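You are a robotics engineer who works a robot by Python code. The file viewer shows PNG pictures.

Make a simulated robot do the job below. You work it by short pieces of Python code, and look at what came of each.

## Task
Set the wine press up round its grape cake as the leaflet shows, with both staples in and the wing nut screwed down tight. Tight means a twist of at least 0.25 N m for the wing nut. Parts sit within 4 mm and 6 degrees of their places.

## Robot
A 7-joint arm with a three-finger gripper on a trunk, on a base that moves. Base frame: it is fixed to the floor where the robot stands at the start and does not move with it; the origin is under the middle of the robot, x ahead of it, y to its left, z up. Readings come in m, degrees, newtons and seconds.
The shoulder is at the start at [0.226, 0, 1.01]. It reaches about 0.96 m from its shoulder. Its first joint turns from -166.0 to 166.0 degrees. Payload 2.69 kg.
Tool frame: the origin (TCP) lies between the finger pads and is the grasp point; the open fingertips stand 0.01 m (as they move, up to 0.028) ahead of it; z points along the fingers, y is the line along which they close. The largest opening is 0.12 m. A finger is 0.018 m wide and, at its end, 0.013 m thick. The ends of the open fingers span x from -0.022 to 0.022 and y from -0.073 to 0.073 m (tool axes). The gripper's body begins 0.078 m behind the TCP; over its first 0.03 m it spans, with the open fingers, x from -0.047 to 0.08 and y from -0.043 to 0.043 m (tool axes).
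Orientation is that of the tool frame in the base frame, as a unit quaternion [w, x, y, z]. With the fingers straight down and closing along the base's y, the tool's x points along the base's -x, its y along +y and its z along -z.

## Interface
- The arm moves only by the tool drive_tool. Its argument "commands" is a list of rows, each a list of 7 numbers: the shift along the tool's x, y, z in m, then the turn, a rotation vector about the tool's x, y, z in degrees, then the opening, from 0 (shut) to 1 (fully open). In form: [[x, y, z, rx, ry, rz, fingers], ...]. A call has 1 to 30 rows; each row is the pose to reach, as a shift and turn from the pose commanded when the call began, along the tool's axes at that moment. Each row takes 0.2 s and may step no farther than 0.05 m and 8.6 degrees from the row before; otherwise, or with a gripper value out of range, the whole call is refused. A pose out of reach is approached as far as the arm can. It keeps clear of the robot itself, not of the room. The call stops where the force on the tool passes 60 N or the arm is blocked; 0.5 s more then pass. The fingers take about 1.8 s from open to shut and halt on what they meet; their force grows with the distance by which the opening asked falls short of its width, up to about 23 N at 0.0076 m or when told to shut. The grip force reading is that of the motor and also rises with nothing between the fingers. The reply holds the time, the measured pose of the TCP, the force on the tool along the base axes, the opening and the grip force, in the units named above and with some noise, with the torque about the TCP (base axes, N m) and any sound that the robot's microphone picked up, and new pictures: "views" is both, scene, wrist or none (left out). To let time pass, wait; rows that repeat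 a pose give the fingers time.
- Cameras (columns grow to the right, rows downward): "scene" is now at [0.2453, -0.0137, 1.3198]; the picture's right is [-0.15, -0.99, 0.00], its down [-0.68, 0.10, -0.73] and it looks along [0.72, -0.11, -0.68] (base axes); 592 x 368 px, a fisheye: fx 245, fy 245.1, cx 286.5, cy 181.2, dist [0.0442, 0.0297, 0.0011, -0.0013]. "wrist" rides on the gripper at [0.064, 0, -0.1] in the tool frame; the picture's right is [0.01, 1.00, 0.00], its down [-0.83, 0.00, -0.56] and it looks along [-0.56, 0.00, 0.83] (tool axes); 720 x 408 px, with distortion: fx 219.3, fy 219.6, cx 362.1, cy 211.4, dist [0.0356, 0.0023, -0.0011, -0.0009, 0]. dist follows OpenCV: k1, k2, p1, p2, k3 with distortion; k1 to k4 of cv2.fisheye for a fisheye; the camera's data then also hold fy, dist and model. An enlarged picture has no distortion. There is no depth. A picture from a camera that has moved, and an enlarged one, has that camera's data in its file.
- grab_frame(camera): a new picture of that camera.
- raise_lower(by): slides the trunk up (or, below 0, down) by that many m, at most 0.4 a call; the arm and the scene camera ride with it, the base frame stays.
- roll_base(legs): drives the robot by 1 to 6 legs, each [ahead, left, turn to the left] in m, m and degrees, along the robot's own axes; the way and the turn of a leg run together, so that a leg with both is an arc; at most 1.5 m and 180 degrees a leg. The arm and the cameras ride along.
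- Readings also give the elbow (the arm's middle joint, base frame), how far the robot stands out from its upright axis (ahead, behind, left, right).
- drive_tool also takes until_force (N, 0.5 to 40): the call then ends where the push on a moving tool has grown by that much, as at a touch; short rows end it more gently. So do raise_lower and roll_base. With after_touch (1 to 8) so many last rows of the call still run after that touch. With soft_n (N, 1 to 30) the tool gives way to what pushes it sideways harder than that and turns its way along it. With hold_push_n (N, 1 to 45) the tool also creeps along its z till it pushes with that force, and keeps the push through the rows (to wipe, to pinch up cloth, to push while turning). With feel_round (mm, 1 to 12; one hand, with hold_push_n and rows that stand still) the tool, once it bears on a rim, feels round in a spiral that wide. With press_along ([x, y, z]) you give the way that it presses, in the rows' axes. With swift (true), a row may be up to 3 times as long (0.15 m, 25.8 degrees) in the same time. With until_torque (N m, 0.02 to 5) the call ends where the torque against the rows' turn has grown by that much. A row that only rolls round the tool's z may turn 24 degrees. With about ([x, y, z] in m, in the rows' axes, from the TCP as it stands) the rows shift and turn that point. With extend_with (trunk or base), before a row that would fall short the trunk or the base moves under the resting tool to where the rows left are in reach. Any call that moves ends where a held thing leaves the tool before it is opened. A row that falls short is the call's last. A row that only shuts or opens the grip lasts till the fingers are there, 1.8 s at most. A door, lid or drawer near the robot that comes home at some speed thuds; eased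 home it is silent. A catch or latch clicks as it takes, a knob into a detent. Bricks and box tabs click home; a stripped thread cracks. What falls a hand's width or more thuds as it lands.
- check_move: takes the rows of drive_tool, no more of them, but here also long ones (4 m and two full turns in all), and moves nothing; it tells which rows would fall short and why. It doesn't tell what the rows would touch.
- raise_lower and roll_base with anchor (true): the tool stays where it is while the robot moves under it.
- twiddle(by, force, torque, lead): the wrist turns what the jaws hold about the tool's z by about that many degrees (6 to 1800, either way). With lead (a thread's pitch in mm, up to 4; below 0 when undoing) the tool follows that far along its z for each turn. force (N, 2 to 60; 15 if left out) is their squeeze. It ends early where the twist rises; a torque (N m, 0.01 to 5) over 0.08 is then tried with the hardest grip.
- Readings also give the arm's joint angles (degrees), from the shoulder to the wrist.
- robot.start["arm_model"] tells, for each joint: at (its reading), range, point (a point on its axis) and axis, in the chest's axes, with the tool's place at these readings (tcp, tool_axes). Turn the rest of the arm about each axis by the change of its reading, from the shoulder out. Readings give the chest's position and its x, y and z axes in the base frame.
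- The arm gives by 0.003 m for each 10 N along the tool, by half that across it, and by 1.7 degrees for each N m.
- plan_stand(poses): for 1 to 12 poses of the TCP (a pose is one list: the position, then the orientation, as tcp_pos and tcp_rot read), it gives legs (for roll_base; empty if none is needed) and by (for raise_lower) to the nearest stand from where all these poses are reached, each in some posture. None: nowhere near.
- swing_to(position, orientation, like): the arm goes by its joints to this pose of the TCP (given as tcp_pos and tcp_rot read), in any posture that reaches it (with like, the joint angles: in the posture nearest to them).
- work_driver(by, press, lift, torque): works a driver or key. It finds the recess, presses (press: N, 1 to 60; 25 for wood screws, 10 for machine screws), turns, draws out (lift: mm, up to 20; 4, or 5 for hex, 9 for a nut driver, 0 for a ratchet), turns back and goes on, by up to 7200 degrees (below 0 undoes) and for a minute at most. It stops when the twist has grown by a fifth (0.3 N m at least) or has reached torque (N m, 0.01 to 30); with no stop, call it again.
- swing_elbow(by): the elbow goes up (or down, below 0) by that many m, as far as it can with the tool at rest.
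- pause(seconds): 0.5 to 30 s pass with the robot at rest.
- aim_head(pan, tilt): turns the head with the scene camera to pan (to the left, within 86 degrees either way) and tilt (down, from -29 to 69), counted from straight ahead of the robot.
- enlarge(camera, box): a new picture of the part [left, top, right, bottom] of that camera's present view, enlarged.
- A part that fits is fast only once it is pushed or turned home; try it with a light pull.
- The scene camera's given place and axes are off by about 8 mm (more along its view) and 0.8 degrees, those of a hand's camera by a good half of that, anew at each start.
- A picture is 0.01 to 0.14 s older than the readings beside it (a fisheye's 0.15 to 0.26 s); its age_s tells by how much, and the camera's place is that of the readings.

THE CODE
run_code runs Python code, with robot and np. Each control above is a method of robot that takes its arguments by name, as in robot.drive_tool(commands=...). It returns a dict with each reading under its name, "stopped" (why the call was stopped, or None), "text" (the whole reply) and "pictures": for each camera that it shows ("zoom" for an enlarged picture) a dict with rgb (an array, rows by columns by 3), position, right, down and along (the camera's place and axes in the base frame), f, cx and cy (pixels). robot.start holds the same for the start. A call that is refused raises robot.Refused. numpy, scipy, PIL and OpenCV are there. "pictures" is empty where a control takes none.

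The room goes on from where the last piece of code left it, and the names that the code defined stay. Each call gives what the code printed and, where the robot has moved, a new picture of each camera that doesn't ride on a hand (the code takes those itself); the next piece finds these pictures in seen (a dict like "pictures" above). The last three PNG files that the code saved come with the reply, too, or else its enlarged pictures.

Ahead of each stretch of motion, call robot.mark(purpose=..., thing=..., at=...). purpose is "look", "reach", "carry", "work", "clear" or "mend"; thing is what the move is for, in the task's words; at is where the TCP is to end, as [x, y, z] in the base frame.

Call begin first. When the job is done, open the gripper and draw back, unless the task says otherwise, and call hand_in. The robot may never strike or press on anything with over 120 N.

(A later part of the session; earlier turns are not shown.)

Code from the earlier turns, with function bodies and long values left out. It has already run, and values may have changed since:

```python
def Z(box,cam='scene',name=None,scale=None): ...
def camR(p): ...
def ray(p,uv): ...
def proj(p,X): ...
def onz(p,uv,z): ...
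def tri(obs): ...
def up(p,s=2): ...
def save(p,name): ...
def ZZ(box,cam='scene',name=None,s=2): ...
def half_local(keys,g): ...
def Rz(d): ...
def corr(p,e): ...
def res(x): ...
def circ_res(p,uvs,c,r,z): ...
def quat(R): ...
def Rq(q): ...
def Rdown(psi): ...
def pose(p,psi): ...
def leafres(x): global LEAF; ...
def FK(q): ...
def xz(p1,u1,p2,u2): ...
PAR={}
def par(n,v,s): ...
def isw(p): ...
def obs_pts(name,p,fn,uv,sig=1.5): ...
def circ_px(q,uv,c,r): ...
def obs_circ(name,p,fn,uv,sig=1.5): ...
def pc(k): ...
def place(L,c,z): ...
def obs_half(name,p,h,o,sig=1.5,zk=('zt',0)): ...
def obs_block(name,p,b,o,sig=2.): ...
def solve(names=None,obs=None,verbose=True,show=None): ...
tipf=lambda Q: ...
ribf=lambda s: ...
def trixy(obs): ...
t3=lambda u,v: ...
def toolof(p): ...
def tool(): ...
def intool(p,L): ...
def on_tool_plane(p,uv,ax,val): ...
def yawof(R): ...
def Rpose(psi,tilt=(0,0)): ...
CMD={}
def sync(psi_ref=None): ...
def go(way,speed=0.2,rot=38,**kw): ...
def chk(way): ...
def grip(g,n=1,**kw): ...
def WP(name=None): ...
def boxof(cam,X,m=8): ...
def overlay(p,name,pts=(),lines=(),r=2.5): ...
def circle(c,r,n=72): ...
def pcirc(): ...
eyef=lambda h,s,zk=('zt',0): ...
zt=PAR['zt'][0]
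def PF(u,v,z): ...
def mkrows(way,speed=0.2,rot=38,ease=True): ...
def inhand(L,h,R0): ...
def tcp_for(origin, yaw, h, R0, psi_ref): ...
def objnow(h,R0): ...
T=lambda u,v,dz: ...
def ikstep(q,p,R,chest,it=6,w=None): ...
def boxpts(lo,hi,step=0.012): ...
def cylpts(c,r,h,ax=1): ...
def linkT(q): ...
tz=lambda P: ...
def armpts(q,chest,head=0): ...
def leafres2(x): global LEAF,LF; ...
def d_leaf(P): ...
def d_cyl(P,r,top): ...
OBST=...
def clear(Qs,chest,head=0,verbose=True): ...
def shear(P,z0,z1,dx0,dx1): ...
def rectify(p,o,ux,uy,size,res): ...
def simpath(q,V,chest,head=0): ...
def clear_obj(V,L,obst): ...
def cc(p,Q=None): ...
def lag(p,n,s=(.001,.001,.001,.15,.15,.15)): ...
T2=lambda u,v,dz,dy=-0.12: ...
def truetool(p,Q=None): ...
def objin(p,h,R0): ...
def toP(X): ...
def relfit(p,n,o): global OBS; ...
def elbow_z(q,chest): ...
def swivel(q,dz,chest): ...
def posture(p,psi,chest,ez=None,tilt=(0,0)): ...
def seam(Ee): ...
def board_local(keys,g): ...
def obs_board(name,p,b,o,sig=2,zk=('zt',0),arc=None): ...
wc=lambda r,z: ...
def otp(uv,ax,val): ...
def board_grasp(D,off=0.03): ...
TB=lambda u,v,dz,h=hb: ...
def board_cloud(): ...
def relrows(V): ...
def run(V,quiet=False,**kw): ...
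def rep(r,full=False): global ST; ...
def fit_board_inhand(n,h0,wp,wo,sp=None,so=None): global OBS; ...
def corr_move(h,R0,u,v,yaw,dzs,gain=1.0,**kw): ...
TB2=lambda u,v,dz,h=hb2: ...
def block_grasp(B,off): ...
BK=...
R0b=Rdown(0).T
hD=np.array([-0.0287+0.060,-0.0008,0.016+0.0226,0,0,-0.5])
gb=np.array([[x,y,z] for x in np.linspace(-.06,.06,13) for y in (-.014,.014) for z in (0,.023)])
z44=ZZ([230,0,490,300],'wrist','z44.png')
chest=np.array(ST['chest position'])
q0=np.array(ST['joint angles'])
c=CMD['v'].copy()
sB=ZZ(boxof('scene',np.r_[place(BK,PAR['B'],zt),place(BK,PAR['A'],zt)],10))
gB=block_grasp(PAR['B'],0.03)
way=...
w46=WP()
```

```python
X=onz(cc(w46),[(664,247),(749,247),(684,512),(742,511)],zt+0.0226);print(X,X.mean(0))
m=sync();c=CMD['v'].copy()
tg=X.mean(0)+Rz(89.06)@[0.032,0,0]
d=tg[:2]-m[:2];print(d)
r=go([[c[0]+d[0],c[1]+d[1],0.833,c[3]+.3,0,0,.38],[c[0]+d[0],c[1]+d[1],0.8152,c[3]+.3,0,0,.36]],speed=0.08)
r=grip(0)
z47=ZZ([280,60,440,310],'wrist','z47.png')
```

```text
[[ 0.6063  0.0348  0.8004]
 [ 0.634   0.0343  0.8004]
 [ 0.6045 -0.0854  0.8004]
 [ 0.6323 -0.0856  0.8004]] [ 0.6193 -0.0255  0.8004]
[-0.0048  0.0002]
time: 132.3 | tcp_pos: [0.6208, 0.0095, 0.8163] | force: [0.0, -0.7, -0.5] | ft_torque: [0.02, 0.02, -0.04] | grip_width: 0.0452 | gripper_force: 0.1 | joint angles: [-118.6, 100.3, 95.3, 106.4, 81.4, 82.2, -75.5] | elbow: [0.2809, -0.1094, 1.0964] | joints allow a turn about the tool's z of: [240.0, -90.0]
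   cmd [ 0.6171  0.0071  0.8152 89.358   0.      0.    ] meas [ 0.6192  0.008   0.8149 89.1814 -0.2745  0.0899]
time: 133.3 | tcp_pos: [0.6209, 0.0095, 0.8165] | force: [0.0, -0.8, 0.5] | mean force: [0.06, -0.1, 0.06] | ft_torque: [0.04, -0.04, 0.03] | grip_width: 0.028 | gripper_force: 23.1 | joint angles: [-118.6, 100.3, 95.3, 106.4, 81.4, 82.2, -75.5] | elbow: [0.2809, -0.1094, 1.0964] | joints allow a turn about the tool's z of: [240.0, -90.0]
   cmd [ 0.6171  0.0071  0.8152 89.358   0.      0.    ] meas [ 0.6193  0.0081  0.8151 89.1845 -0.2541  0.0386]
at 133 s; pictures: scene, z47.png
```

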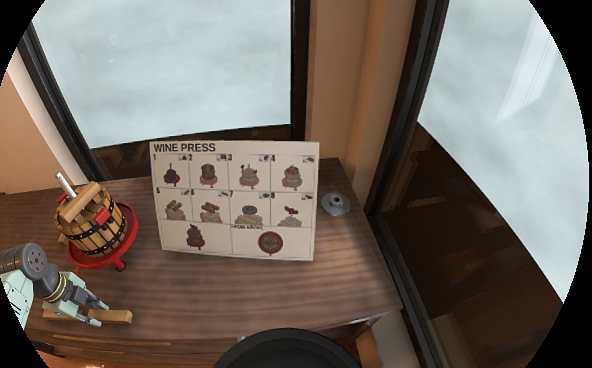

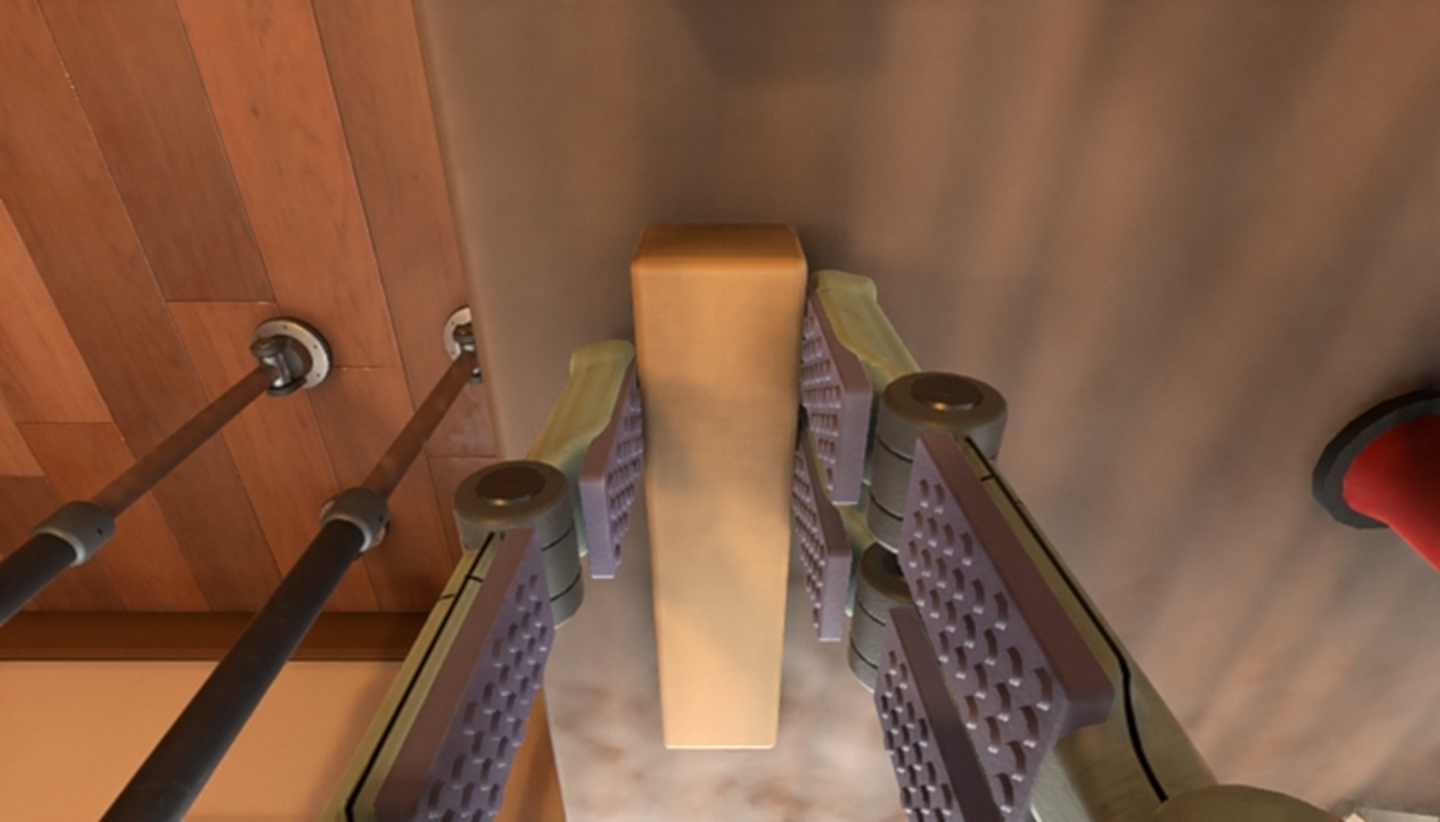

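```python
for zz in (0.013,0.015,0.017):
    print(zz,np.round(on_tool_plane(z47,[(631,267),(807,267),(720,263),(665,745),(777,745),(720,748)],2,zz),4).tolist())
print(np.round(on_tool_plane(z47,[(645,227),(794,227),(720,224)],2,0.0378),4).tolist())
hB=np.array([-0.0335,-0.0004,0.0378,0,0,-0.5])
tB=tcp_for(PF(0,0.0308,0.9760),154.7,hB,R0b,150);print(tB)
c=CMD['v'].copy();chest=np.array(ST['chest position']);q0=np.array(ST['joint angles'])
a=PF(-0.0335-0.035,0.0308+0.010,1.048);b=PF(-0.0335-0.11,0.0308+0.004,1.05)
wayB=[[c[0],c[1],0.90,c[3]+8,0,0,0],[0.655,0.06,1.02,122,0,0,0],[b[0],b[1],b[2],tB[3]-6,0,0,0],[a[0],a[1],a[2],tB[3],0,0,0],[tB[0]-0.001,tB[1]+0.002,tB[2]+0.014,tB[3],0,0,0]]
V=mkrows(wayB);Q=simpath(q0,V,chest);print(np.round(Q[-8:]));clear(Q,chest);clear_obj(V,inhand(gb,hB,R0b),OBST)
def d_box(u0,u1,v0,v1,z0,z1):
    def f(P):
        U=toP(P);lo=np.array([u0,v0,z0]);hi=np.array([u1,v1,z1]);return np.linalg.norm(U-np.clip(U,lo,hi),axis=1)
    return f
OB2=dict(OBST);OB2['L1']=d_box(-.06,.06,-.045,-.017,0.97,0.999)
clear_obj(V,inhand(gb,hB,R0b),OB2);r=chk(wayB)
```

```text
0.013 [[0.0272, -0.0143, 0.013], [0.0272, 0.0129, 0.013], [0.0278, -0.0006, 0.013], [-0.087, -0.0138, 0.013], [-0.0872, 0.0131, 0.013], [-0.0882, -0.0006, 0.013]]
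0.015 [[0.0266, -0.0145, 0.015], [0.0266, 0.0131, 0.015], [0.0272, -0.0006, 0.015], [-0.0896, -0.014, 0.015], [-0.0898, 0.0134, 0.015], [-0.0909, -0.0006, 0.015]]
0.017 [[0.026, -0.0148, 0.017], [0.026, 0.0133, 0.017], [0.0267, -0.0006, 0.017], [-0.0922, -0.0143, 0.017], [-0.0924, 0.0136, 0.017], [-0.0935, -0.0006, 0.017]]
[[0.0272, -0.0142, 0.0378], [0.0273, 0.013, 0.0378], [0.0277, -0.0005, 0.0378]]
[  0.8319   0.082    1.0138 154.2      0.       0.    ]
[[-103.  113.   84.   71.   69.  102. -103.]
 [ -97.  114.   87.   60.   70.  104. -105.]
 [ -88.  114.   90.   48.   72.  105. -108.]
 [ -81.  113.   93.   39.   73.  106. -112.]
 [ -76.  113.   94.   36.   73.  106. -116.]
 [ -73.  113.   95.   36.   73.  106. -119.]
 [ -73.  112.   95.   39.   72.  104. -121.]
 [ -73.  112.   95.   41.   72.  104. -123.]]
{'leaf': (0.208, 'fing', 0), 'spindle': (0.005, 'fing', 14), 'basket': (0.023, 'fing', 14), 'rwall': (0.391, 'upper', 3), 'bwall': (0.308, 'body', 14)}
{'leaf': (0.1914, 0), 'spindle': (0.0093, 13), 'basket': (0.015, 13), 'rwall': (0.6877, 1), 'bwall': (0.2789, 13)}
{'leaf': (0.1914, 0), 'spindle': (0.0093, 13), 'basket': (0.015, 13), 'rwall': (0.6877, 1), 'bwall': (0.2789, 13), 'L1': (0.0152, 8)}
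15 every row is in reach
at 133 s; pictures: scene
```

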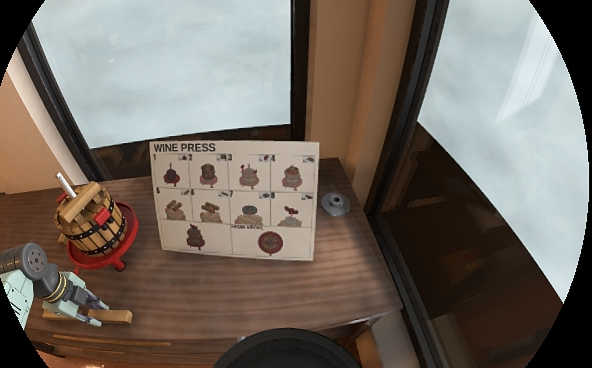

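```python
hB=np.array([-0.0325,-0.0005,0.0381,0,0,-0.25])
tB=tcp_for(PF(0,0.0308,0.9760),154.7,hB,R0b,150)
a=PF(-0.0325-0.035,0.0308+0.010,1.052);b=PF(-0.0325-0.11,0.0308+0.008,1.056)
wayB=[[c[0],c[1],0.90,c[3]+10,0,0,0],[0.645,0.07,1.025,128,0,0,0],[b[0],b[1],b[2],tB[3]-3,0,0,0],[a[0],a[1],a[2],tB[3],0,0,0],[tB[0]-0.0015,tB[1]+0.002,tB[2]+0.014,tB[3],0,0,0]]
V=mkrows(wayB,speed=0.17);clear_obj(V,inhand(gb,hB,R0b),OB2);r=chk(wayB)
assert 'every row' in r['text']
robot.mark(purpose='carry',thing='second lower block',at=[float(x) for x in tB[:3]])
r=run(V);print(objnow(hB,R0b))
z48=ZZ([230,90,490,330],'wrist','z48.png')
```

```text
{'leaf': (0.191, 0), 'spindle': (0.0091, 15), 'basket': (0.015, 15), 'rwall': (0.6884, 1), 'bwall': (0.2794, 15), 'L1': (0.023, 9)}
15 every row is in reach
time: 137.1 | tcp_pos: [0.8344, 0.0833, 1.028] | force: [0.1, 0.5, -1.0] | ft_torque: [0.04, 0.01, 0.01] | grip_width: 0.028 | gripper_force: 22.6 | joint angles: [-72.4, 110.7, 90.9, 40.0, 75.7, 105.1, -123.0] | elbow: [0.5518, -0.1226, 1.1611] | joints allow a turn about the tool's z of: [290.0, -50.0]
   cmd [  0.8312   0.0835   1.0281 154.45     0.       0.    ] meas [  0.8336   0.0822   1.0268 154.1476  -0.0994  -0.1364]
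(array([0.0005, 0.0316, 0.9888]), np.float64(179.70011367795024), array([-0.1658,  0.0315]))
at 137 s; pictures: scene, z48.png
```

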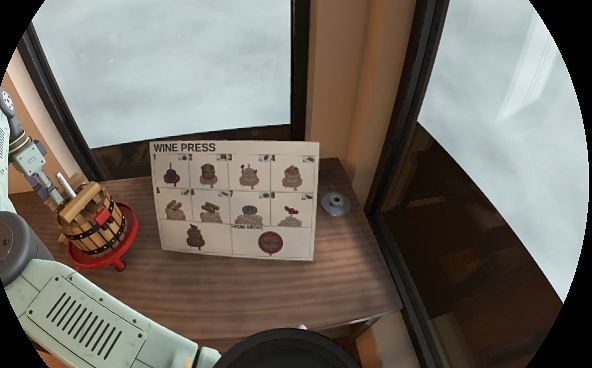

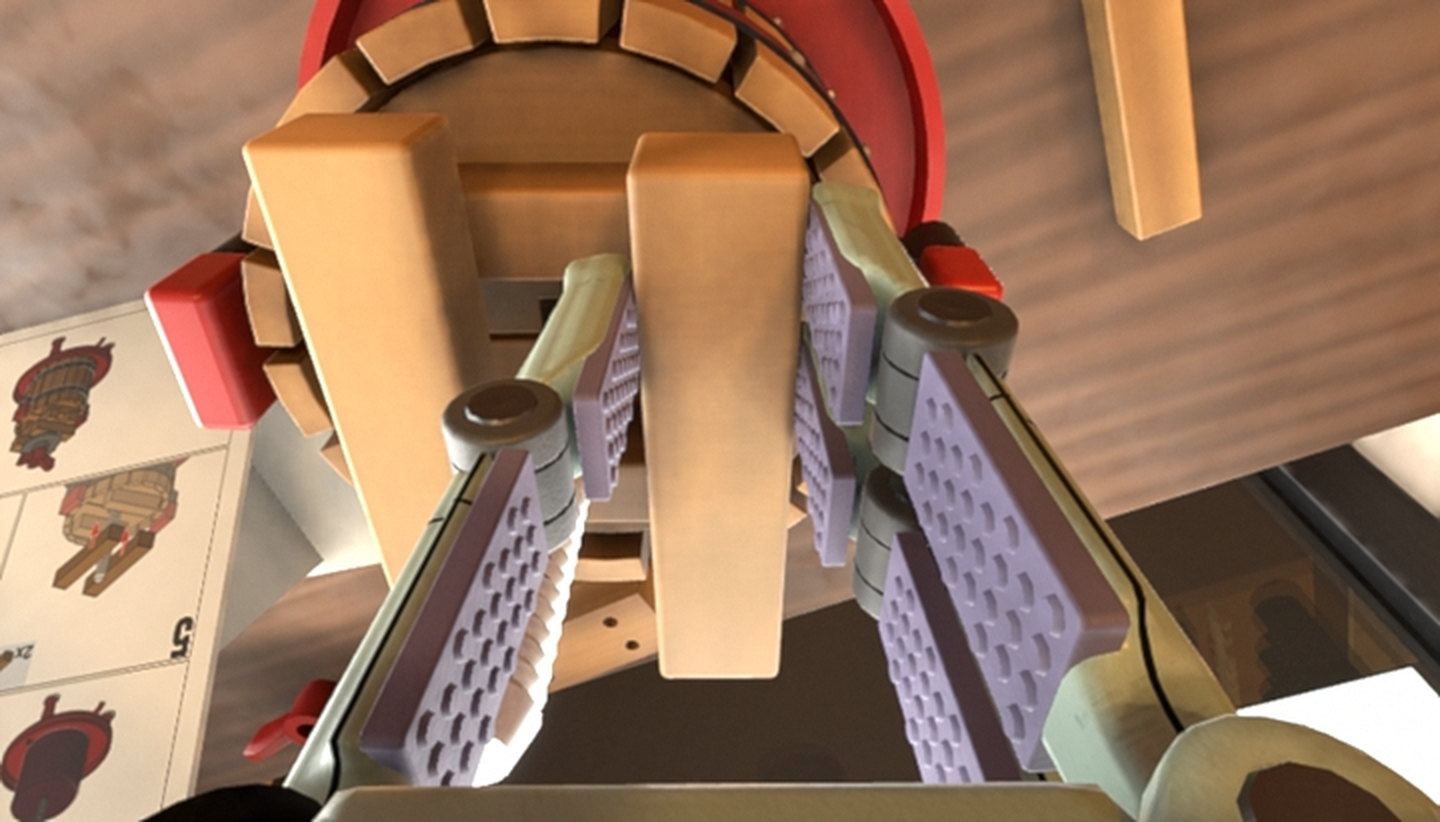

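```python
q=cc(z48)
print('L1 top',toP(onz(q,[(244,150),(408,149),(330,146),(388,585)],0.9986)))
print('L1 bottom',toP(onz(q,[(446,116),(305,114),(491,370)],0.976)))
print('batten',toP(onz(q,[(480,279),(562,279),(465,192),(625,191)],0.976)))
print('stave',toP(onz(q,[(495,41),(600,42)],0.9605)))
print(np.round(on_tool_plane(z48,[(627,176),(811,176),(720,172),(660,676),(779,676),(720,679)],2,0.0155),4).tolist())
print(toolof(z48)[0],tool()[0])
```

```text
L1 top [[-0.0599 -0.0458  0.9986]
 [-0.0598 -0.019   0.9986]
 [-0.0604 -0.0316  0.9986]
 [ 0.0409 -0.0476  0.9986]]
L1 bottom [[-0.0601 -0.0194  0.976 ]
 [-0.0606 -0.0458  0.976 ]
 [-0.0047 -0.0207  0.976 ]]
batten [[-0.0271 -0.0191  0.976 ]
 [-0.0269 -0.0017  0.976 ]
 [-0.0457 -0.0187  0.976 ]
 [-0.0456  0.0132  0.976 ]]
stave [[-0.0708 -0.0121  0.9605]
 [-0.0705  0.0086  0.9605]]
[[0.0267, -0.0146, 0.0155], [0.0267, 0.0133, 0.0155], [0.0273, -0.0005, 0.0155], [-0.0909, -0.0147, 0.0155], [-0.0911, 0.0135, 0.0155], [-0.0921, -0.0005, 0.0155]]
[0.8336 0.0822 1.0268] [0.8336 0.0822 1.0268]
at 137 s; pictures: none, as the robot has not moved
```

```python
r=corr_move(hB,R0b,-0.001,0.0287,179.7,[-0.003,-0.006,-0.009,-0.0112,-0.013,-0.0145,-0.016,-0.0175],until_force=3)
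z49=ZZ([230,90,490,330],'wrist','z49.png')
```

```text
time: 139.3 | tcp_pos: [0.831, 0.0808, 1.0144] | force: [0.2, 0.5, 0.8] | ft_torque: [-0.04, -0.02, 0.03] | grip_width: 0.028 | gripper_force: 23.2 | joint angles: [-74.7, 109.8, 90.6, 44.5, 75.4, 103.5, -125.1] | elbow: [0.5407, -0.1186, 1.1589] | joints allow a turn about the tool's z of: [290.0, -50.0] | stopped in row 8: the force on the tool changed by as much as was asked; the commanded pose now lies on the row's line, as far along as the tool got
   cmd [  0.8286   0.0815   1.0142 154.4499   0.       0.    ] meas [  0.8312   0.0802   1.0142 154.1705  -0.0582  -0.1416]
(array([-0.0008,  0.0288,  0.9762]), np.float64(179.72302344552247), array([-0.1529, -0.0079]))
at 139 s; pictures: scene, z49.png
```

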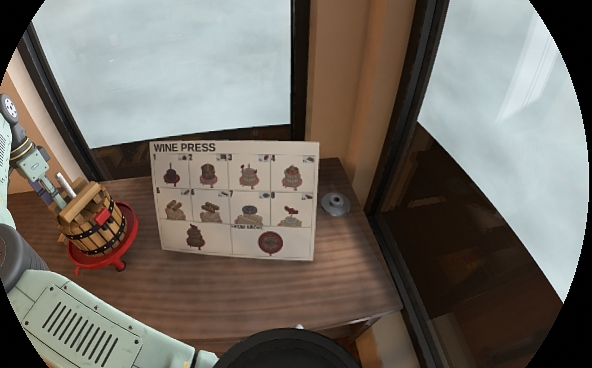

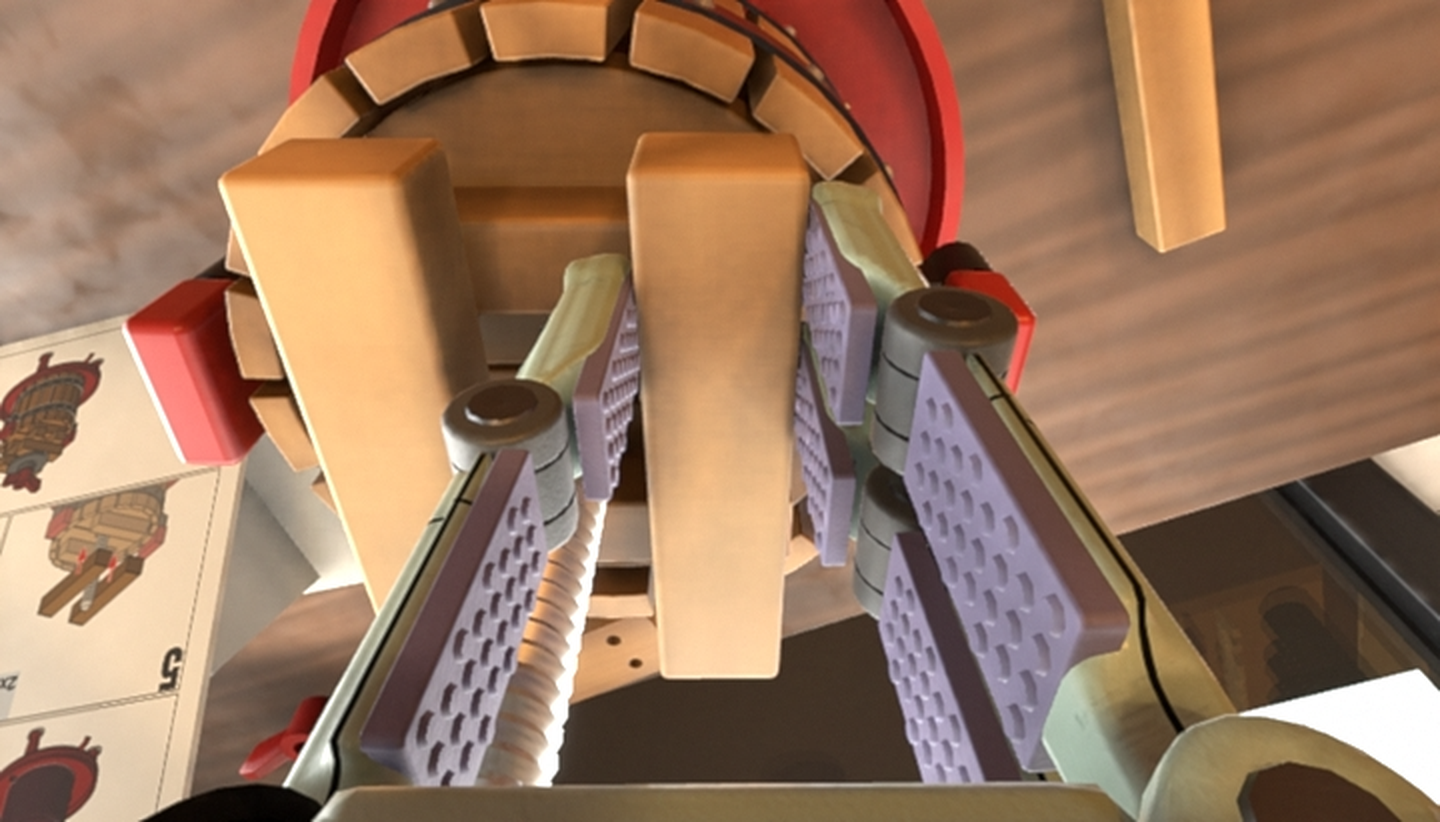

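```python
q=cc(z49)
U=toP(onz(q,[(219,181),(398,178),(376,610),(627,176),(811,176),(660,676),(779,676)],0.9986));print(U)
sp=U[3:5,1].mean()-U[:2,1].mean();print('spacing',sp)
print('stave',toP(onz(q,[(495,59),(605,60)],0.9605)))
assert abs(sp-0.0616)<0.002
c=CMD['v'].copy();chest=np.array(ST['chest position']);q0=np.array(ST['joint angles'])
gA=block_grasp(PAR['A'],-0.032)
way=[[c[0]-0.003,c[1]+0.001,c[2]+0.028,c[3],0,0,.35],[c[0]-0.06,c[1]+0.015,1.055,c[3]-10,0,0,.38],[gA[0]+0.025,gA[1],1.0,gA[3]+18,0,0,.38],[gA[0]-0.004,gA[1]-.002,0.90,gA[3],0,0,.38],[gA[0]-0.0045,gA[1]-.002,0.855,gA[3],0,0,.38]]
V=mkrows(way);Q=simpath(q0,V,chest);print(np.round(Q[-1]));clear(Q,chest);r=chk(way+[list(gA)+[0,0,.38]])
assert 'every row' in r['text']
robot.mark(purpose='clear',thing='second lower block',at=[float(x) for x in c[:3]])
r=grip(0.35)
robot.mark(purpose='reach',thing='first upper block',at=[float(x) for x in gA[:3]])
r=go(way)
w50=WP();overlay(w50,'w50.png',[place(BK,PAR['A'],zt)])
```

```text
[[-0.0598 -0.0464  0.9986]
 [-0.0601 -0.0193  0.9986]
 [ 0.0342 -0.0471  0.9986]
 [-0.0601  0.0153  0.9986]
 [-0.0599  0.0432  0.9986]
 [ 0.0578  0.014   0.9986]
 [ 0.0583  0.0423  0.9986]]
spacing 0.062060400576151614
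stave [[-0.0707 -0.0121  0.9605]
 [-0.0705  0.0082  0.9605]]
[-113.   98.   90.   86.   82.   91.  -65.]
{'leaf': (0.223, 'fing', 0), 'spindle': (0.008, 'fing', 0), 'basket': (0.029, 'fing', 0), 'rwall': (0.407, 'upper', 0), 'bwall': (0.312, 'body', 0)}
14 every row is in reach
time: 139.9 | tcp_pos: [0.8325, 0.0825, 1.0143] | force: [0.0, -0.6, 0.4] | mean force: [-0.05, 0.22, -0.31] | ft_torque: [0.02, -0.04, -0.01] | grip_width: 0.0422 | gripper_force: 0.0 | joint angles: [-74.5, 109.8, 90.6, 44.0, 75.4, 103.6, -124.8] | elbow: [0.5461, -0.1178, 1.1556] | joints allow a turn about the tool's z of: [290.0, -50.0]
   cmd [  0.8286   0.0815   1.0142 154.4499   0.       0.    ] meas [  0.8318   0.0816   1.013  154.1219  -0.1026  -0.2054]
time: 142.9 | tcp_pos: [0.6238, 0.1013, 0.8554] | force: [-0.3, 0.4, -0.3] | ft_torque: [0.02, 0.0, 0.04] | grip_width: 0.0453 | gripper_force: 0.1 | joint angles: [-111.8, 96.9, 89.2, 84.9, 83.1, 91.6, -64.8] | elbow: [0.3208, -0.0932, 1.0793] | joints allow a turn about the tool's z of: [230.0, -110.0]
   cmd [ 0.6189  0.1018  0.855  92.2405  0.      0.    ] meas [ 0.6235  0.1022  0.8545 92.0898 -0.3862  0.0898]
at 143 s; pictures: scene, w50.png
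```

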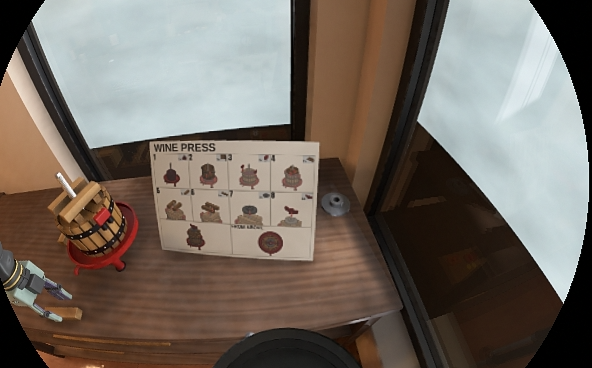

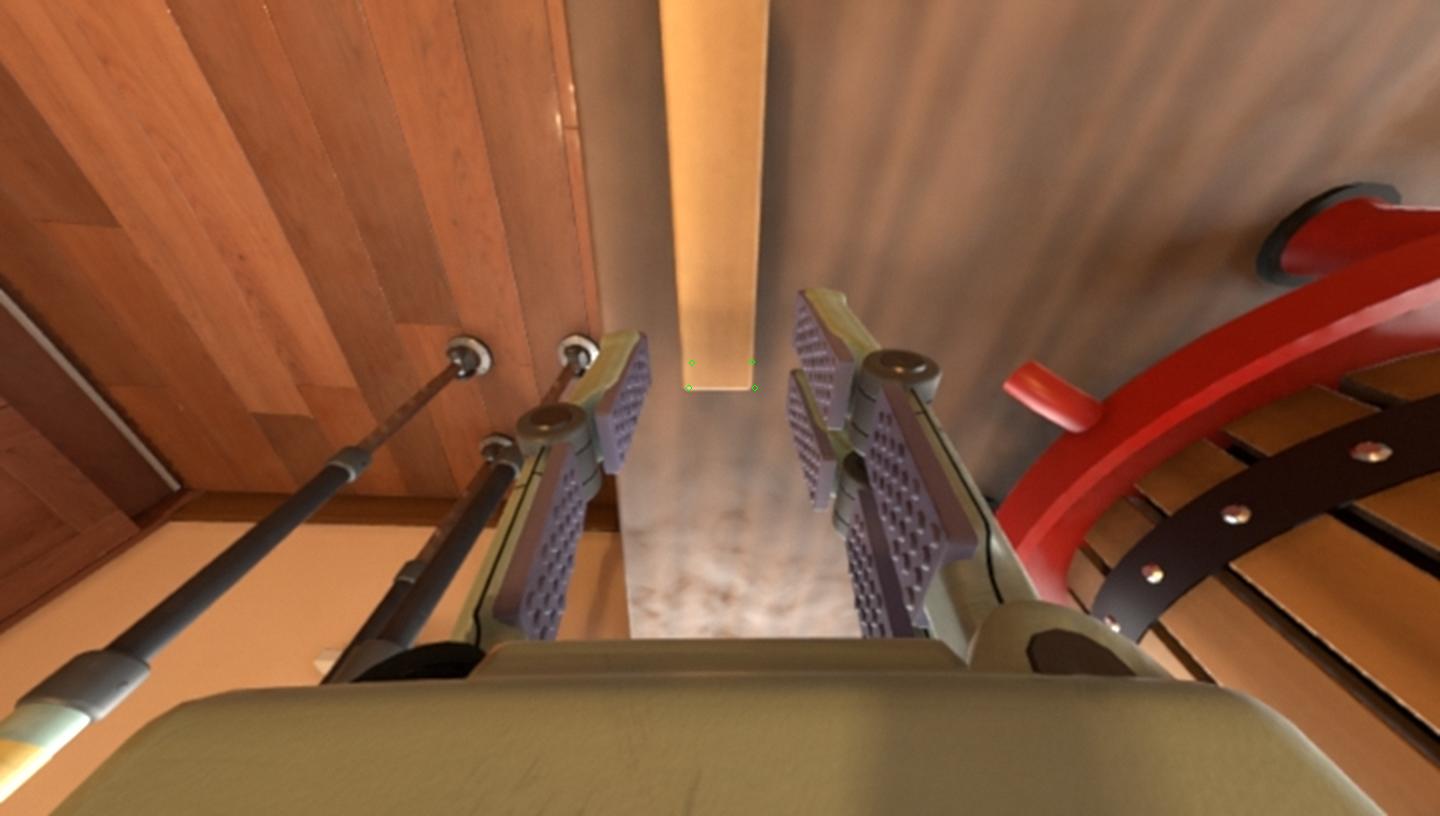

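```python
X=onz(cc(w50),[(683,389),(753,389),(659,0),(769,0)],zt+0.0226);print(X)
e=X[:2].mean(0);ax=X[2:].mean(0)-e;ax/=np.linalg.norm(ax);print(np.degrees(np.arctan2(ax[1],ax[0])))
m=sync();c=CMD['v'].copy()
tg=e+ax*0.0275+[0.0005,0,0]
d=tg[:2]-m[:2];print(d)
r=go([[c[0]+d[0],c[1]+d[1],0.835,c[3],0,0,.38],[c[0]+d[0],c[1]+d[1],0.8162,c[3],0,0,.36]],speed=0.08)
r=grip(0)
z51=ZZ([280,0,440,250],'wrist','z51.png')
```

```text
[[0.6087 0.0752 0.8004]
 [0.6369 0.0763 0.8004]
 [0.6044 0.1867 0.8004]
 [0.6321 0.1879 0.8004]]
92.33894936810609
[-0.0013  0.001 ]
time: 144.2 | tcp_pos: [0.6199, 0.1037, 0.8163] | force: [-0.1, -0.3, 0.1] | ft_torque: [0.01, 0.01, 0.0] | grip_width: 0.0453 | gripper_force: 0.0 | joint angles: [-112.2, 94.1, 91.9, 85.5, 85.6, 88.7, -64.8] | elbow: [0.3166, -0.0944, 1.0574] | joints allow a turn about the tool's z of: [230.0, -110.0]
   cmd [ 0.6176  0.1028  0.8162 92.2405  0.      0.    ] meas [ 0.6192  0.1037  0.8162 92.1278 -0.3074  0.1131]
time: 145.2 | tcp_pos: [0.6199, 0.1037, 0.8163] | force: [0.8, -0.1, 0.2] | mean force: [-0.03, 0.06, 0.06] | ft_torque: [-0.01, -0.01, -0.02] | grip_width: 0.028 | gripper_force: 22.9 | joint angles: [-112.2, 94.1, 91.9, 85.5, 85.6, 88.7, -64.8] | elbow: [0.3166, -0.0944, 1.0574] | joints allow a turn about the tool's z of: [230.0, -110.0]
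   cmd [ 0.6176  0.1028  0.8162 92.2405  0.      0.    ] meas [ 0.6191  0.1036  0.8161 92.1201 -0.2993  0.1073]
at 145 s; pictures: scene, z51.png
```

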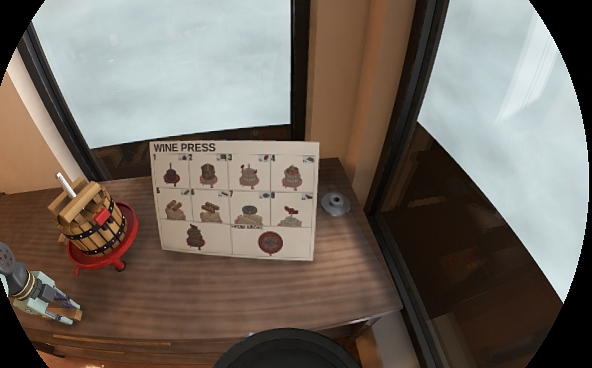

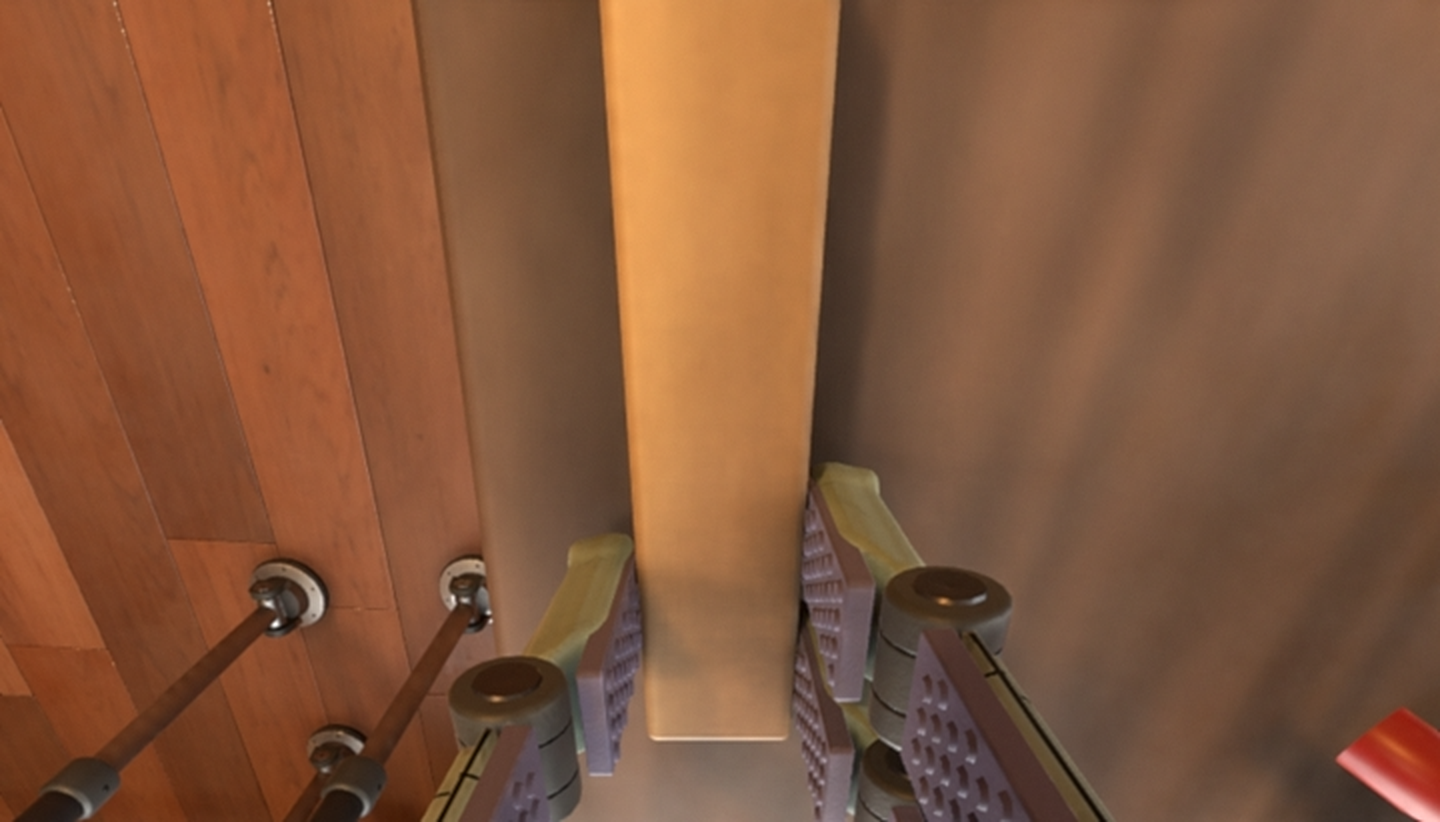

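```python
T=on_tool_plane(z51,[(599,0),(841,0),(648,736),(790,736),(720,741)],2,0.016);print(T)
yw=np.degrees(np.arctan2(T[:2,1].mean()-T[2:4,1].mean(),T[:2,0].mean()-T[2:4,0].mean()))
hA=np.array([T[4,0]+0.0597,T[:4,1].mean(),0.0386,0,0,yw]);print(hA)
tA=tcp_for(PF(0.0308,0,0.9988),64.7,hA,R0b,60);print(tA)
OB2['L2']=d_box(-.06,.06,.017,.045,0.97,0.999)
c=CMD['v'].copy();chest=np.array(ST['chest position']);q0=np.array(ST['joint angles'])
def W(u,v,z,psi,g=0,tx=0,ty=0): return list(PF(u,v,z))+[psi,tx,ty,g]
wayA=[[c[0]+0.003,c[1]-0.005,0.89,c[3]-3,0,0,0],[0.665,0.02,1.02,76,0,0,0],W(-0.05,-0.13,1.07,tA[3]),W(0.025,-0.125,1.07,tA[3]),W(0.040,-0.075,1.066,tA[3]),[tA[0]-0.002,tA[1]-0.001,tA[2]+0.014,tA[3],0,0,0]]
V=mkrows(wayA,speed=0.17);Q=simpath(q0,V,chest);print(np.round(Q[-1]));clear(Q,chest);clear_obj(V,inhand(gb,hA,R0b),OB2);r=chk(wayA)
D=np.concatenate([np.linspace(V[i],V[i+1],4) for i in range(len(V)-1)])
ds=[OBST['spindle'](inhand(gb,hA,R0b)@Rpose(v[3],v[4:6]).T+v[:3]).min() for v in D];print(np.round(ds[-32:],3))
assert 'every row' in r['text'] and min(ds)>0.005
robot.mark(purpose='carry',thing='first upper block',at=[float(x) for x in tA[:3]])
r=run(V);print(objnow(hA,R0b))
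z52=ZZ([200,0,490,300],'wrist','z52.png')
```

```text
[[ 0.0794 -0.0146  0.016 ]
 [ 0.0795  0.0135  0.016 ]
 [-0.0274 -0.0147  0.016 ]
 [-0.0274  0.0131  0.016 ]
 [-0.0286 -0.0006  0.016 ]]
[ 0.0311 -0.0007  0.0386  0.      0.      0.1163]
[ 0.8639 -0.0024  1.0374 64.8163  0.      0.    ]
[-76. 113.  86.  57.  72. 106. -49.]
{'leaf': (0.108, 'fing', 13), 'spindle': (0.003, 'fing', 17), 'basket': (0.044, 'fing', 7), 'rwall': (0.404, 'upper', 7), 'bwall': (0.284, 'cam', 17)}
{'leaf': (0.1218, 13), 'spindle': (0.0065, 16), 'basket': (0.0378, 16), 'rwall': (0.6615, 11), 'bwall': (0.2872, 16), 'L1': (0.0138, 16), 'L2': (0.0138, 16)}
16 every row is in reach
[0.077 0.067 0.058 0.05  0.05  0.043 0.037 0.033 0.033 0.031 0.032 0.03  0.03  0.024 0.02  0.02  0.02  0.015 0.015 0.017 0.017 0.015 0.014 0.013
 0.013 0.012 0.01  0.009 0.009 0.009 0.008 0.007]
time: 149.2 | tcp_pos: [0.865, -0.0056, 1.0516] | force: [-0.9, -0.9, -0.1] | ft_torque: [0.0, 0.02, 0.0] | grip_width: 0.028 | gripper_force: 22.7 | joint angles: [-74.2, 111.5, 82.7, 56.4, 75.4, 107.8, -50.0] | elbow: [0.5459, -0.1269, 1.1692] | joints allow a turn about the tool's z of: [220.0, -120.0]
   cmd [ 0.8619 -0.0034  1.0514 64.8163  0.      0.    ] meas [ 0.8636 -0.0057  1.0518 64.673  -0.2364  0.3022]
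(array([ 0.0319, -0.0034,  1.013 ]), np.float64(89.8598062199588), array([0.1721, 0.3429]))
at 149 s; pictures: scene, z52.png
```

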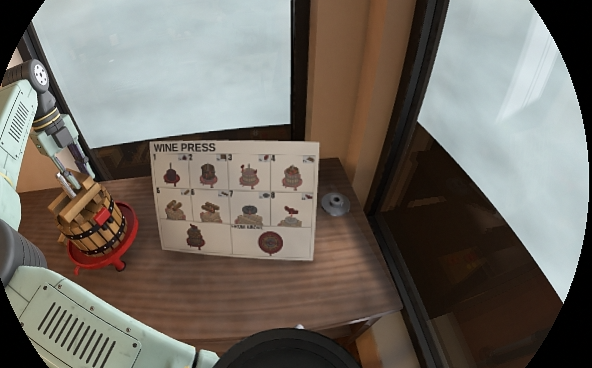

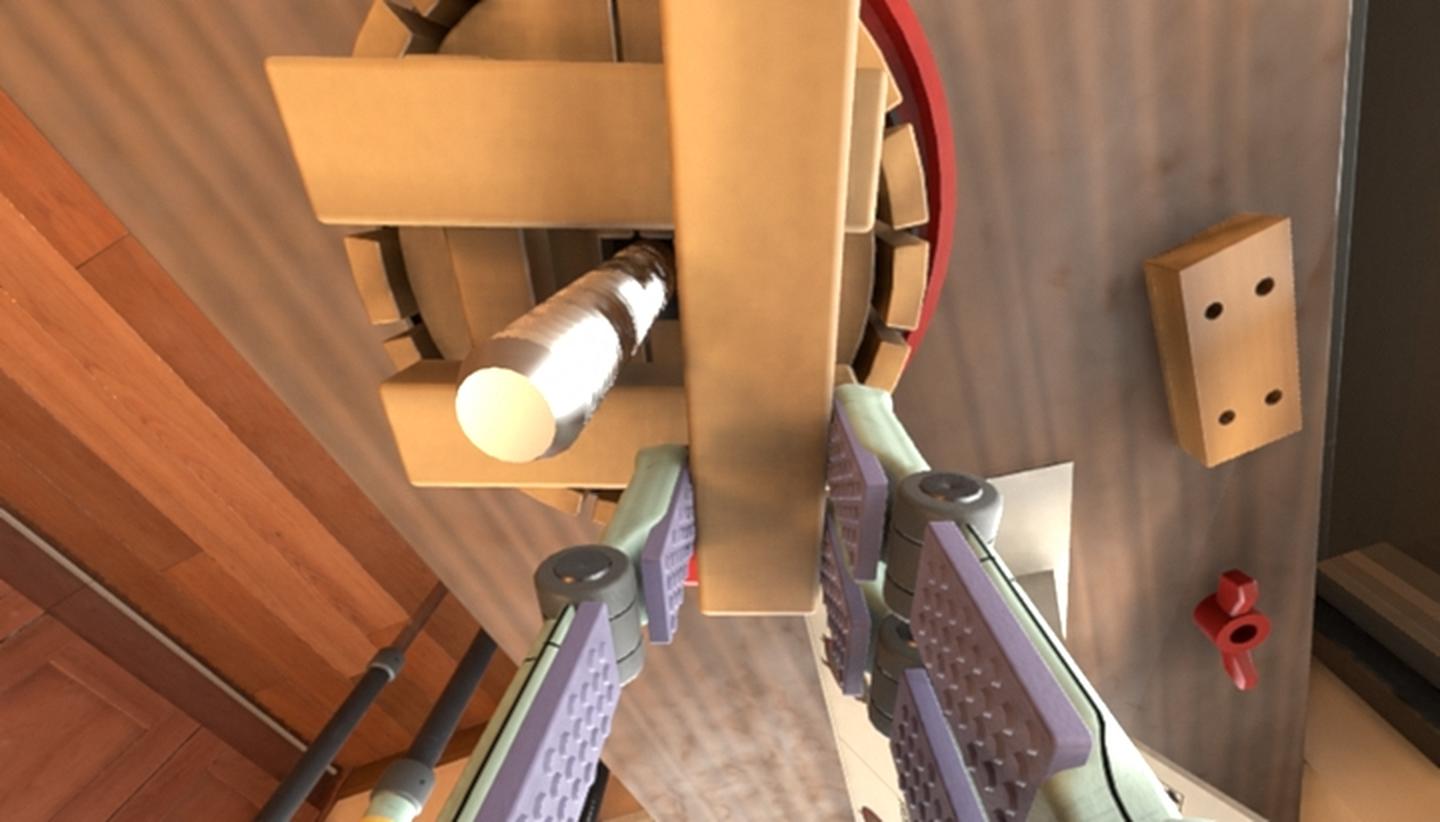

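```python
q=cc(z52)
tp=toP(onz(q,(506,414),1.071))[0];print('tip',tp)
L2=toP(onz(q,[(264,57),(885,69),(319,223),(871,233)],0.9986));print(L2,L2.mean(0))
L1=toP(onz(q,[(380,385),(411,486),(628,488),(685,386)],0.9986));print(L1)
n52=ZZ(boxof('wrist',np.array([[1.08,-0.35,0.8]]),24),'wrist')
ou=(tp[0]+L2[:,0].mean())/2;ov=(tp[1]+(L2[:,1].mean()+L1[:,1].mean())/2)/2;print(ou,ov)
assert abs(ou)<0.004 and abs(ov)<0.004
r=corr_move(hA,R0b,0.0308+ou,ov,89.7,[-0.0035,-0.007,-0.010,-0.0125,-0.0142,-0.0157,-0.017,-0.0185],until_force=3)
z53=ZZ([200,0,490,300],'wrist','z53.png')
```

```text
tip [-0.0019 -0.0019  1.071 ]
[[-0.0624  0.0424  0.9986]
 [ 0.0562  0.0412  0.9986]
 [-0.0629  0.0148  0.9986]
 [ 0.0563  0.0134  0.9986]] [-0.0032  0.0279  0.9986]
[[-0.0617 -0.0201  0.9986]
 [-0.0627 -0.0475  0.9986]
 [-0.004  -0.048   0.9986]
 [ 0.0135 -0.0201  0.9986]]
-0.0025737803810950426 -0.0024263314710880855
time: 151.1 | tcp_pos: [0.8604, -0.0022, 1.0382] | force: [0.9, 0.1, 1.1] | ft_torque: [-0.01, -0.02, 0.01] | grip_width: 0.028 | gripper_force: 23.2 | joint angles: [-75.6, 110.4, 82.9, 58.5, 75.7, 106.6, -50.1] | elbow: [0.5376, -0.1186, 1.1628] | joints allow a turn about the tool's z of: [220.0, -120.0] | stopped in row 7: the force on the tool changed by as much as was asked; the commanded pose now lies on the row's line, as far along as the tool got
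   cmd [ 0.8589 -0.0009  1.0379 64.6565  0.      0.    ] meas [ 0.8613 -0.0032  1.0378 64.213  -0.2252  0.2491]
(array([ 0.0291, -0.0021,  0.9991]), np.float64(89.39957717214517), array([0.1289, 0.3101]))
at 151 s; pictures: scene, z53.png
```

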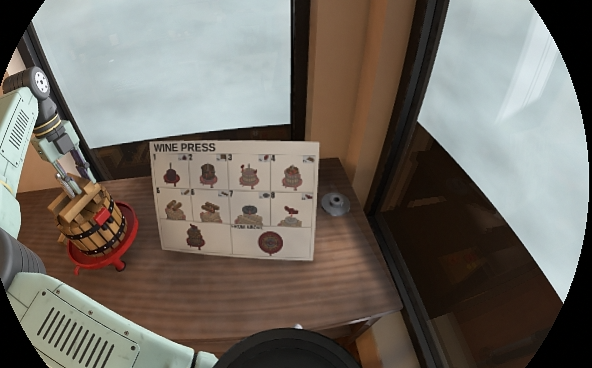

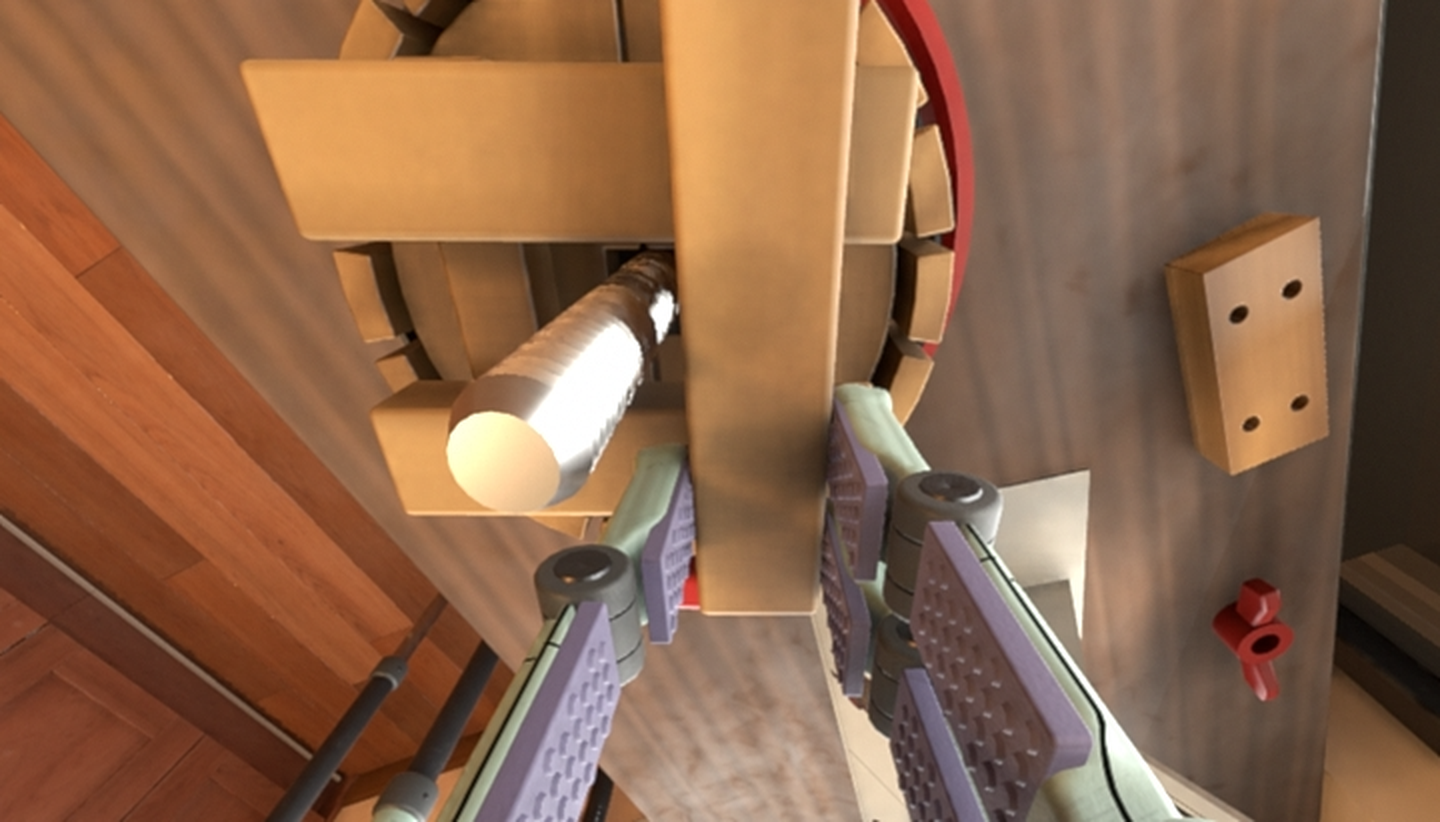

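```python
q=cc(z53)
print('tip',toP(onz(q,(503,461),1.071)))
L2=toP(onz(q,[(241,61),(917,67),(303,238),(903,242)],0.9986));print(L2.mean(0))
print('A',toP(onz(q,[(660,0),(860,0),(699,610),(819,610),(760,614)],1.0214)))
n53=ZZ(boxof('wrist',np.array([[1.08,-0.35,0.8]]),24),'wrist','n53.png')
for by in (-0.29,-0.25,-0.2):
    ch=np.array([0.23+0.122,by+0.002,1.0345]);print('==',by)
    gC=block_grasp(PAR['C'],-0.032);qq=posture(gC[:3],gC[3],ch,1.09);print('C',np.round(qq));clear(qq,ch)
    for ty in (0,-8,-12,-16):
      for ez in (1.10,1.14):
        qq=posture([0.911+0.03*np.sin(np.radians(ty)),-0.6685,0.822],0,ch,ez,(0,ty));b=clear(qq,ch,verbose=False);print('W',ty,ez,np.round(qq),b['leaf'],b['rwall'])
    for ez in (1.10,1.13,1.16):
        qq=posture([1.08,-0.35,0.818],90,ch,ez);b=clear(qq,ch,verbose=False);print('N',ez,np.round(qq),b['leaf'],b['bwall'])
```

```text
tip [[-0.0006 -0.0011  1.071 ]]
[-0.0016  0.0282  0.9986]
A [[ 0.0157  0.0464  1.0214]
 [ 0.0437  0.0464  1.0214]
 [ 0.0144 -0.0605  1.0214]
 [ 0.0427 -0.0607  1.0214]
 [ 0.0288 -0.0618  1.0214]]
== -0.29
C [-74. 101. 111.  49.  68.  82.  30.]
{'leaf': (0.346, 'fore', 0), 'spindle': (0.12, 'fore', 0), 'basket': (0.062, 'body', 0), 'rwall': (0.568, 'upper', 0), 'bwall': (0.232, 'cam', 0)}
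W 0 1.1 [  0. 101. 100.  80.  77.  82. -78.] (-0.004, 'fore', 0) (0.063, 'body', 0)
W 0 1.14 [  2. 109. 110.  80.  67.  75. -76.] (0.001, 'fore', 0) (0.063, 'wrist', 0)
W -8 1.1 [ -1. 101.  99.  88.  86.  81. -86.] (-0.003, 'fore', 0) (0.063, 'body', 0)
W -8 1.14 [  1. 109. 107.  88.  78.  74. -85.] (0.001, 'fore', 0) (0.063, 'body', 0)
W -12 1.1 [ -2. 101.  99.  91.  91.  81. -90.] (-0.003, 'fore', 0) (0.063, 'body', 0)
W -12 1.14 [  0. 109. 106.  91.  83.  74. -89.] (0.003, 'fore', 0) (0.063, 'body', 0)
W -16 1.1 [ -2. 101.  99.  94.  95.  81. -93.] (-0.003, 'fore', 0) (0.063, 'body', 0)
W -16 1.14 [ -0. 109. 106.  94.  89.  74. -93.] (0.004, 'fore', 0) (0.063, 'body', 0)
N 1.1 [ -28.  102.  104.   70.   74.   81. -129.] (-0.002, 'fore', 0) (0.068, 'wrist', 0)
N 1.13 [ -26.  108.  114.   70.   64.   75. -127.] (0.011, 'fore', 0) (0.068, 'wrist', 0)
N 1.16 [ -22.  113.  125.   70.   54.   70. -123.] (0.023, 'fore', 0) (0.069, 'wrist', 0)
== -0.25
C [-79. 100. 104.  62.  74.  83.  21.]
{'leaf': (0.35, 'fing', 0), 'spindle': (0.139, 'fore', 0), 'basket': (0.062, 'body', 0), 'rwall': (0.615, 'upper', 0), 'bwall': (0.232, 'cam', 0)}
W 0 1.1 [  7. 102. 103.  72.  75.  82. -77.] (-0.002, 'fore', 0) (0.063, 'body', 0)
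W 0 1.14 [ 10. 109. 114.  72.  63.  74. -74.] (0.003, 'fore', 0) (0.063, 'wrist', 0)
W -8 1.1 [  6. 102. 101.  80.  85.  81. -85.] (-0.002, 'fore', 0) (0.063, 'body', 0)
W -8 1.14 [  8. 109. 111.  80.  75.  73. -84.] (0.003, 'fore', 0) (0.063, 'body', 0)
W -12 1.1 [  5. 101. 100.  84.  89.  81. -89.] (-0.003, 'fore', 0) (0.063, 'body', 0)
W -12 1.14 [  7. 109. 109.  84.  81.  73. -88.] (0.004, 'fore', 0) (0.063, 'body', 0)
W -16 1.1 [  5. 101. 100.  87.  94.  81. -92.] (-0.003, 'fore', 0) (0.063, 'body', 0)
W -16 1.14 [  7. 109. 109.  87.  86.  73. -92.] (0.006, 'fore', 0) (0.063, 'body', 0)
N 1.1 [ -23.  102.  105.   68.   73.   81. -132.] (-0.001, 'fore', 0) (0.067, 'wrist', 0)
N 1.13 [ -21.  108.  115.   68.   64.   75. -129.] (0.011, 'fore', 0) (0.068, 'wrist', 0)
N 1.16 [ -18.  114.  126.   68.   52.   69. -125.] (0.024, 'fore', 0) (0.068, 'wrist', 0)
== -0.2
C [-82. 100. 100.  74.  78.  83.  11.]
{'leaf': (0.35, 'fing', 0), 'spindle': (0.149, 'wrist', 0), 'basket': (0.062, 'body', 0), 'rwall': (0.669, 'upper', 0), 'bwall': (0.232, 'cam', 0)}
W 0 1.1 [ 17. 102. 107.  60.  71.  81. -74.] (-0.004, 'fore', 0) (0.062, 'wrist', 0)
W 0 1.14 [ 21. 110. 124.  60.  55.  74. -70.] (0.002, 'fore', 0) (0.06, 'wrist', 0)
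W -8 1.1 [ 15. 102. 104.  69.  82.  80. -83.] (-0.003, 'fore', 0) (0.063, 'body', 0)
W -8 1.14 [ 18. 110. 117.  69.  69.  72. -80.] (0.003, 'fore', 0) (0.063, 'body', 0)
W -12 1.1 [ 14. 102. 103.  73.  87.  80. -86.] (-0.002, 'fore', 0) (0.063, 'body', 0)
W -12 1.14 [ 17. 109. 115.  73.  76.  72. -85.] (0.004, 'fore', 0) (0.063, 'body', 0)
W -16 1.1 [ 13. 102. 103.  77.  92.  80. -90.] (-0.0, 'fore', 0) (0.063, 'body', 0)
W -16 1.14 [ 16. 109. 114.  77.  81.  72. -90.] (0.008, 'fore', 0) (0.063, 'body', 0)
N 1.1 [ -17.  102.  106.   65.   72.   81. -134.] (-0.001, 'fore', 0) (0.067, 'wrist', 0)
N 1.13 [ -15.  108.  117.   65.   61.   75. -132.] (0.012, 'fore', 0) (0.067, 'wrist', 0)
N 1.16 [ -11.  114.  130.   65.   48.   69. -127.] (0.025, 'fore', 0) (0.068, 'wrist', 0)
at 151 s; pictures: n53.png
```

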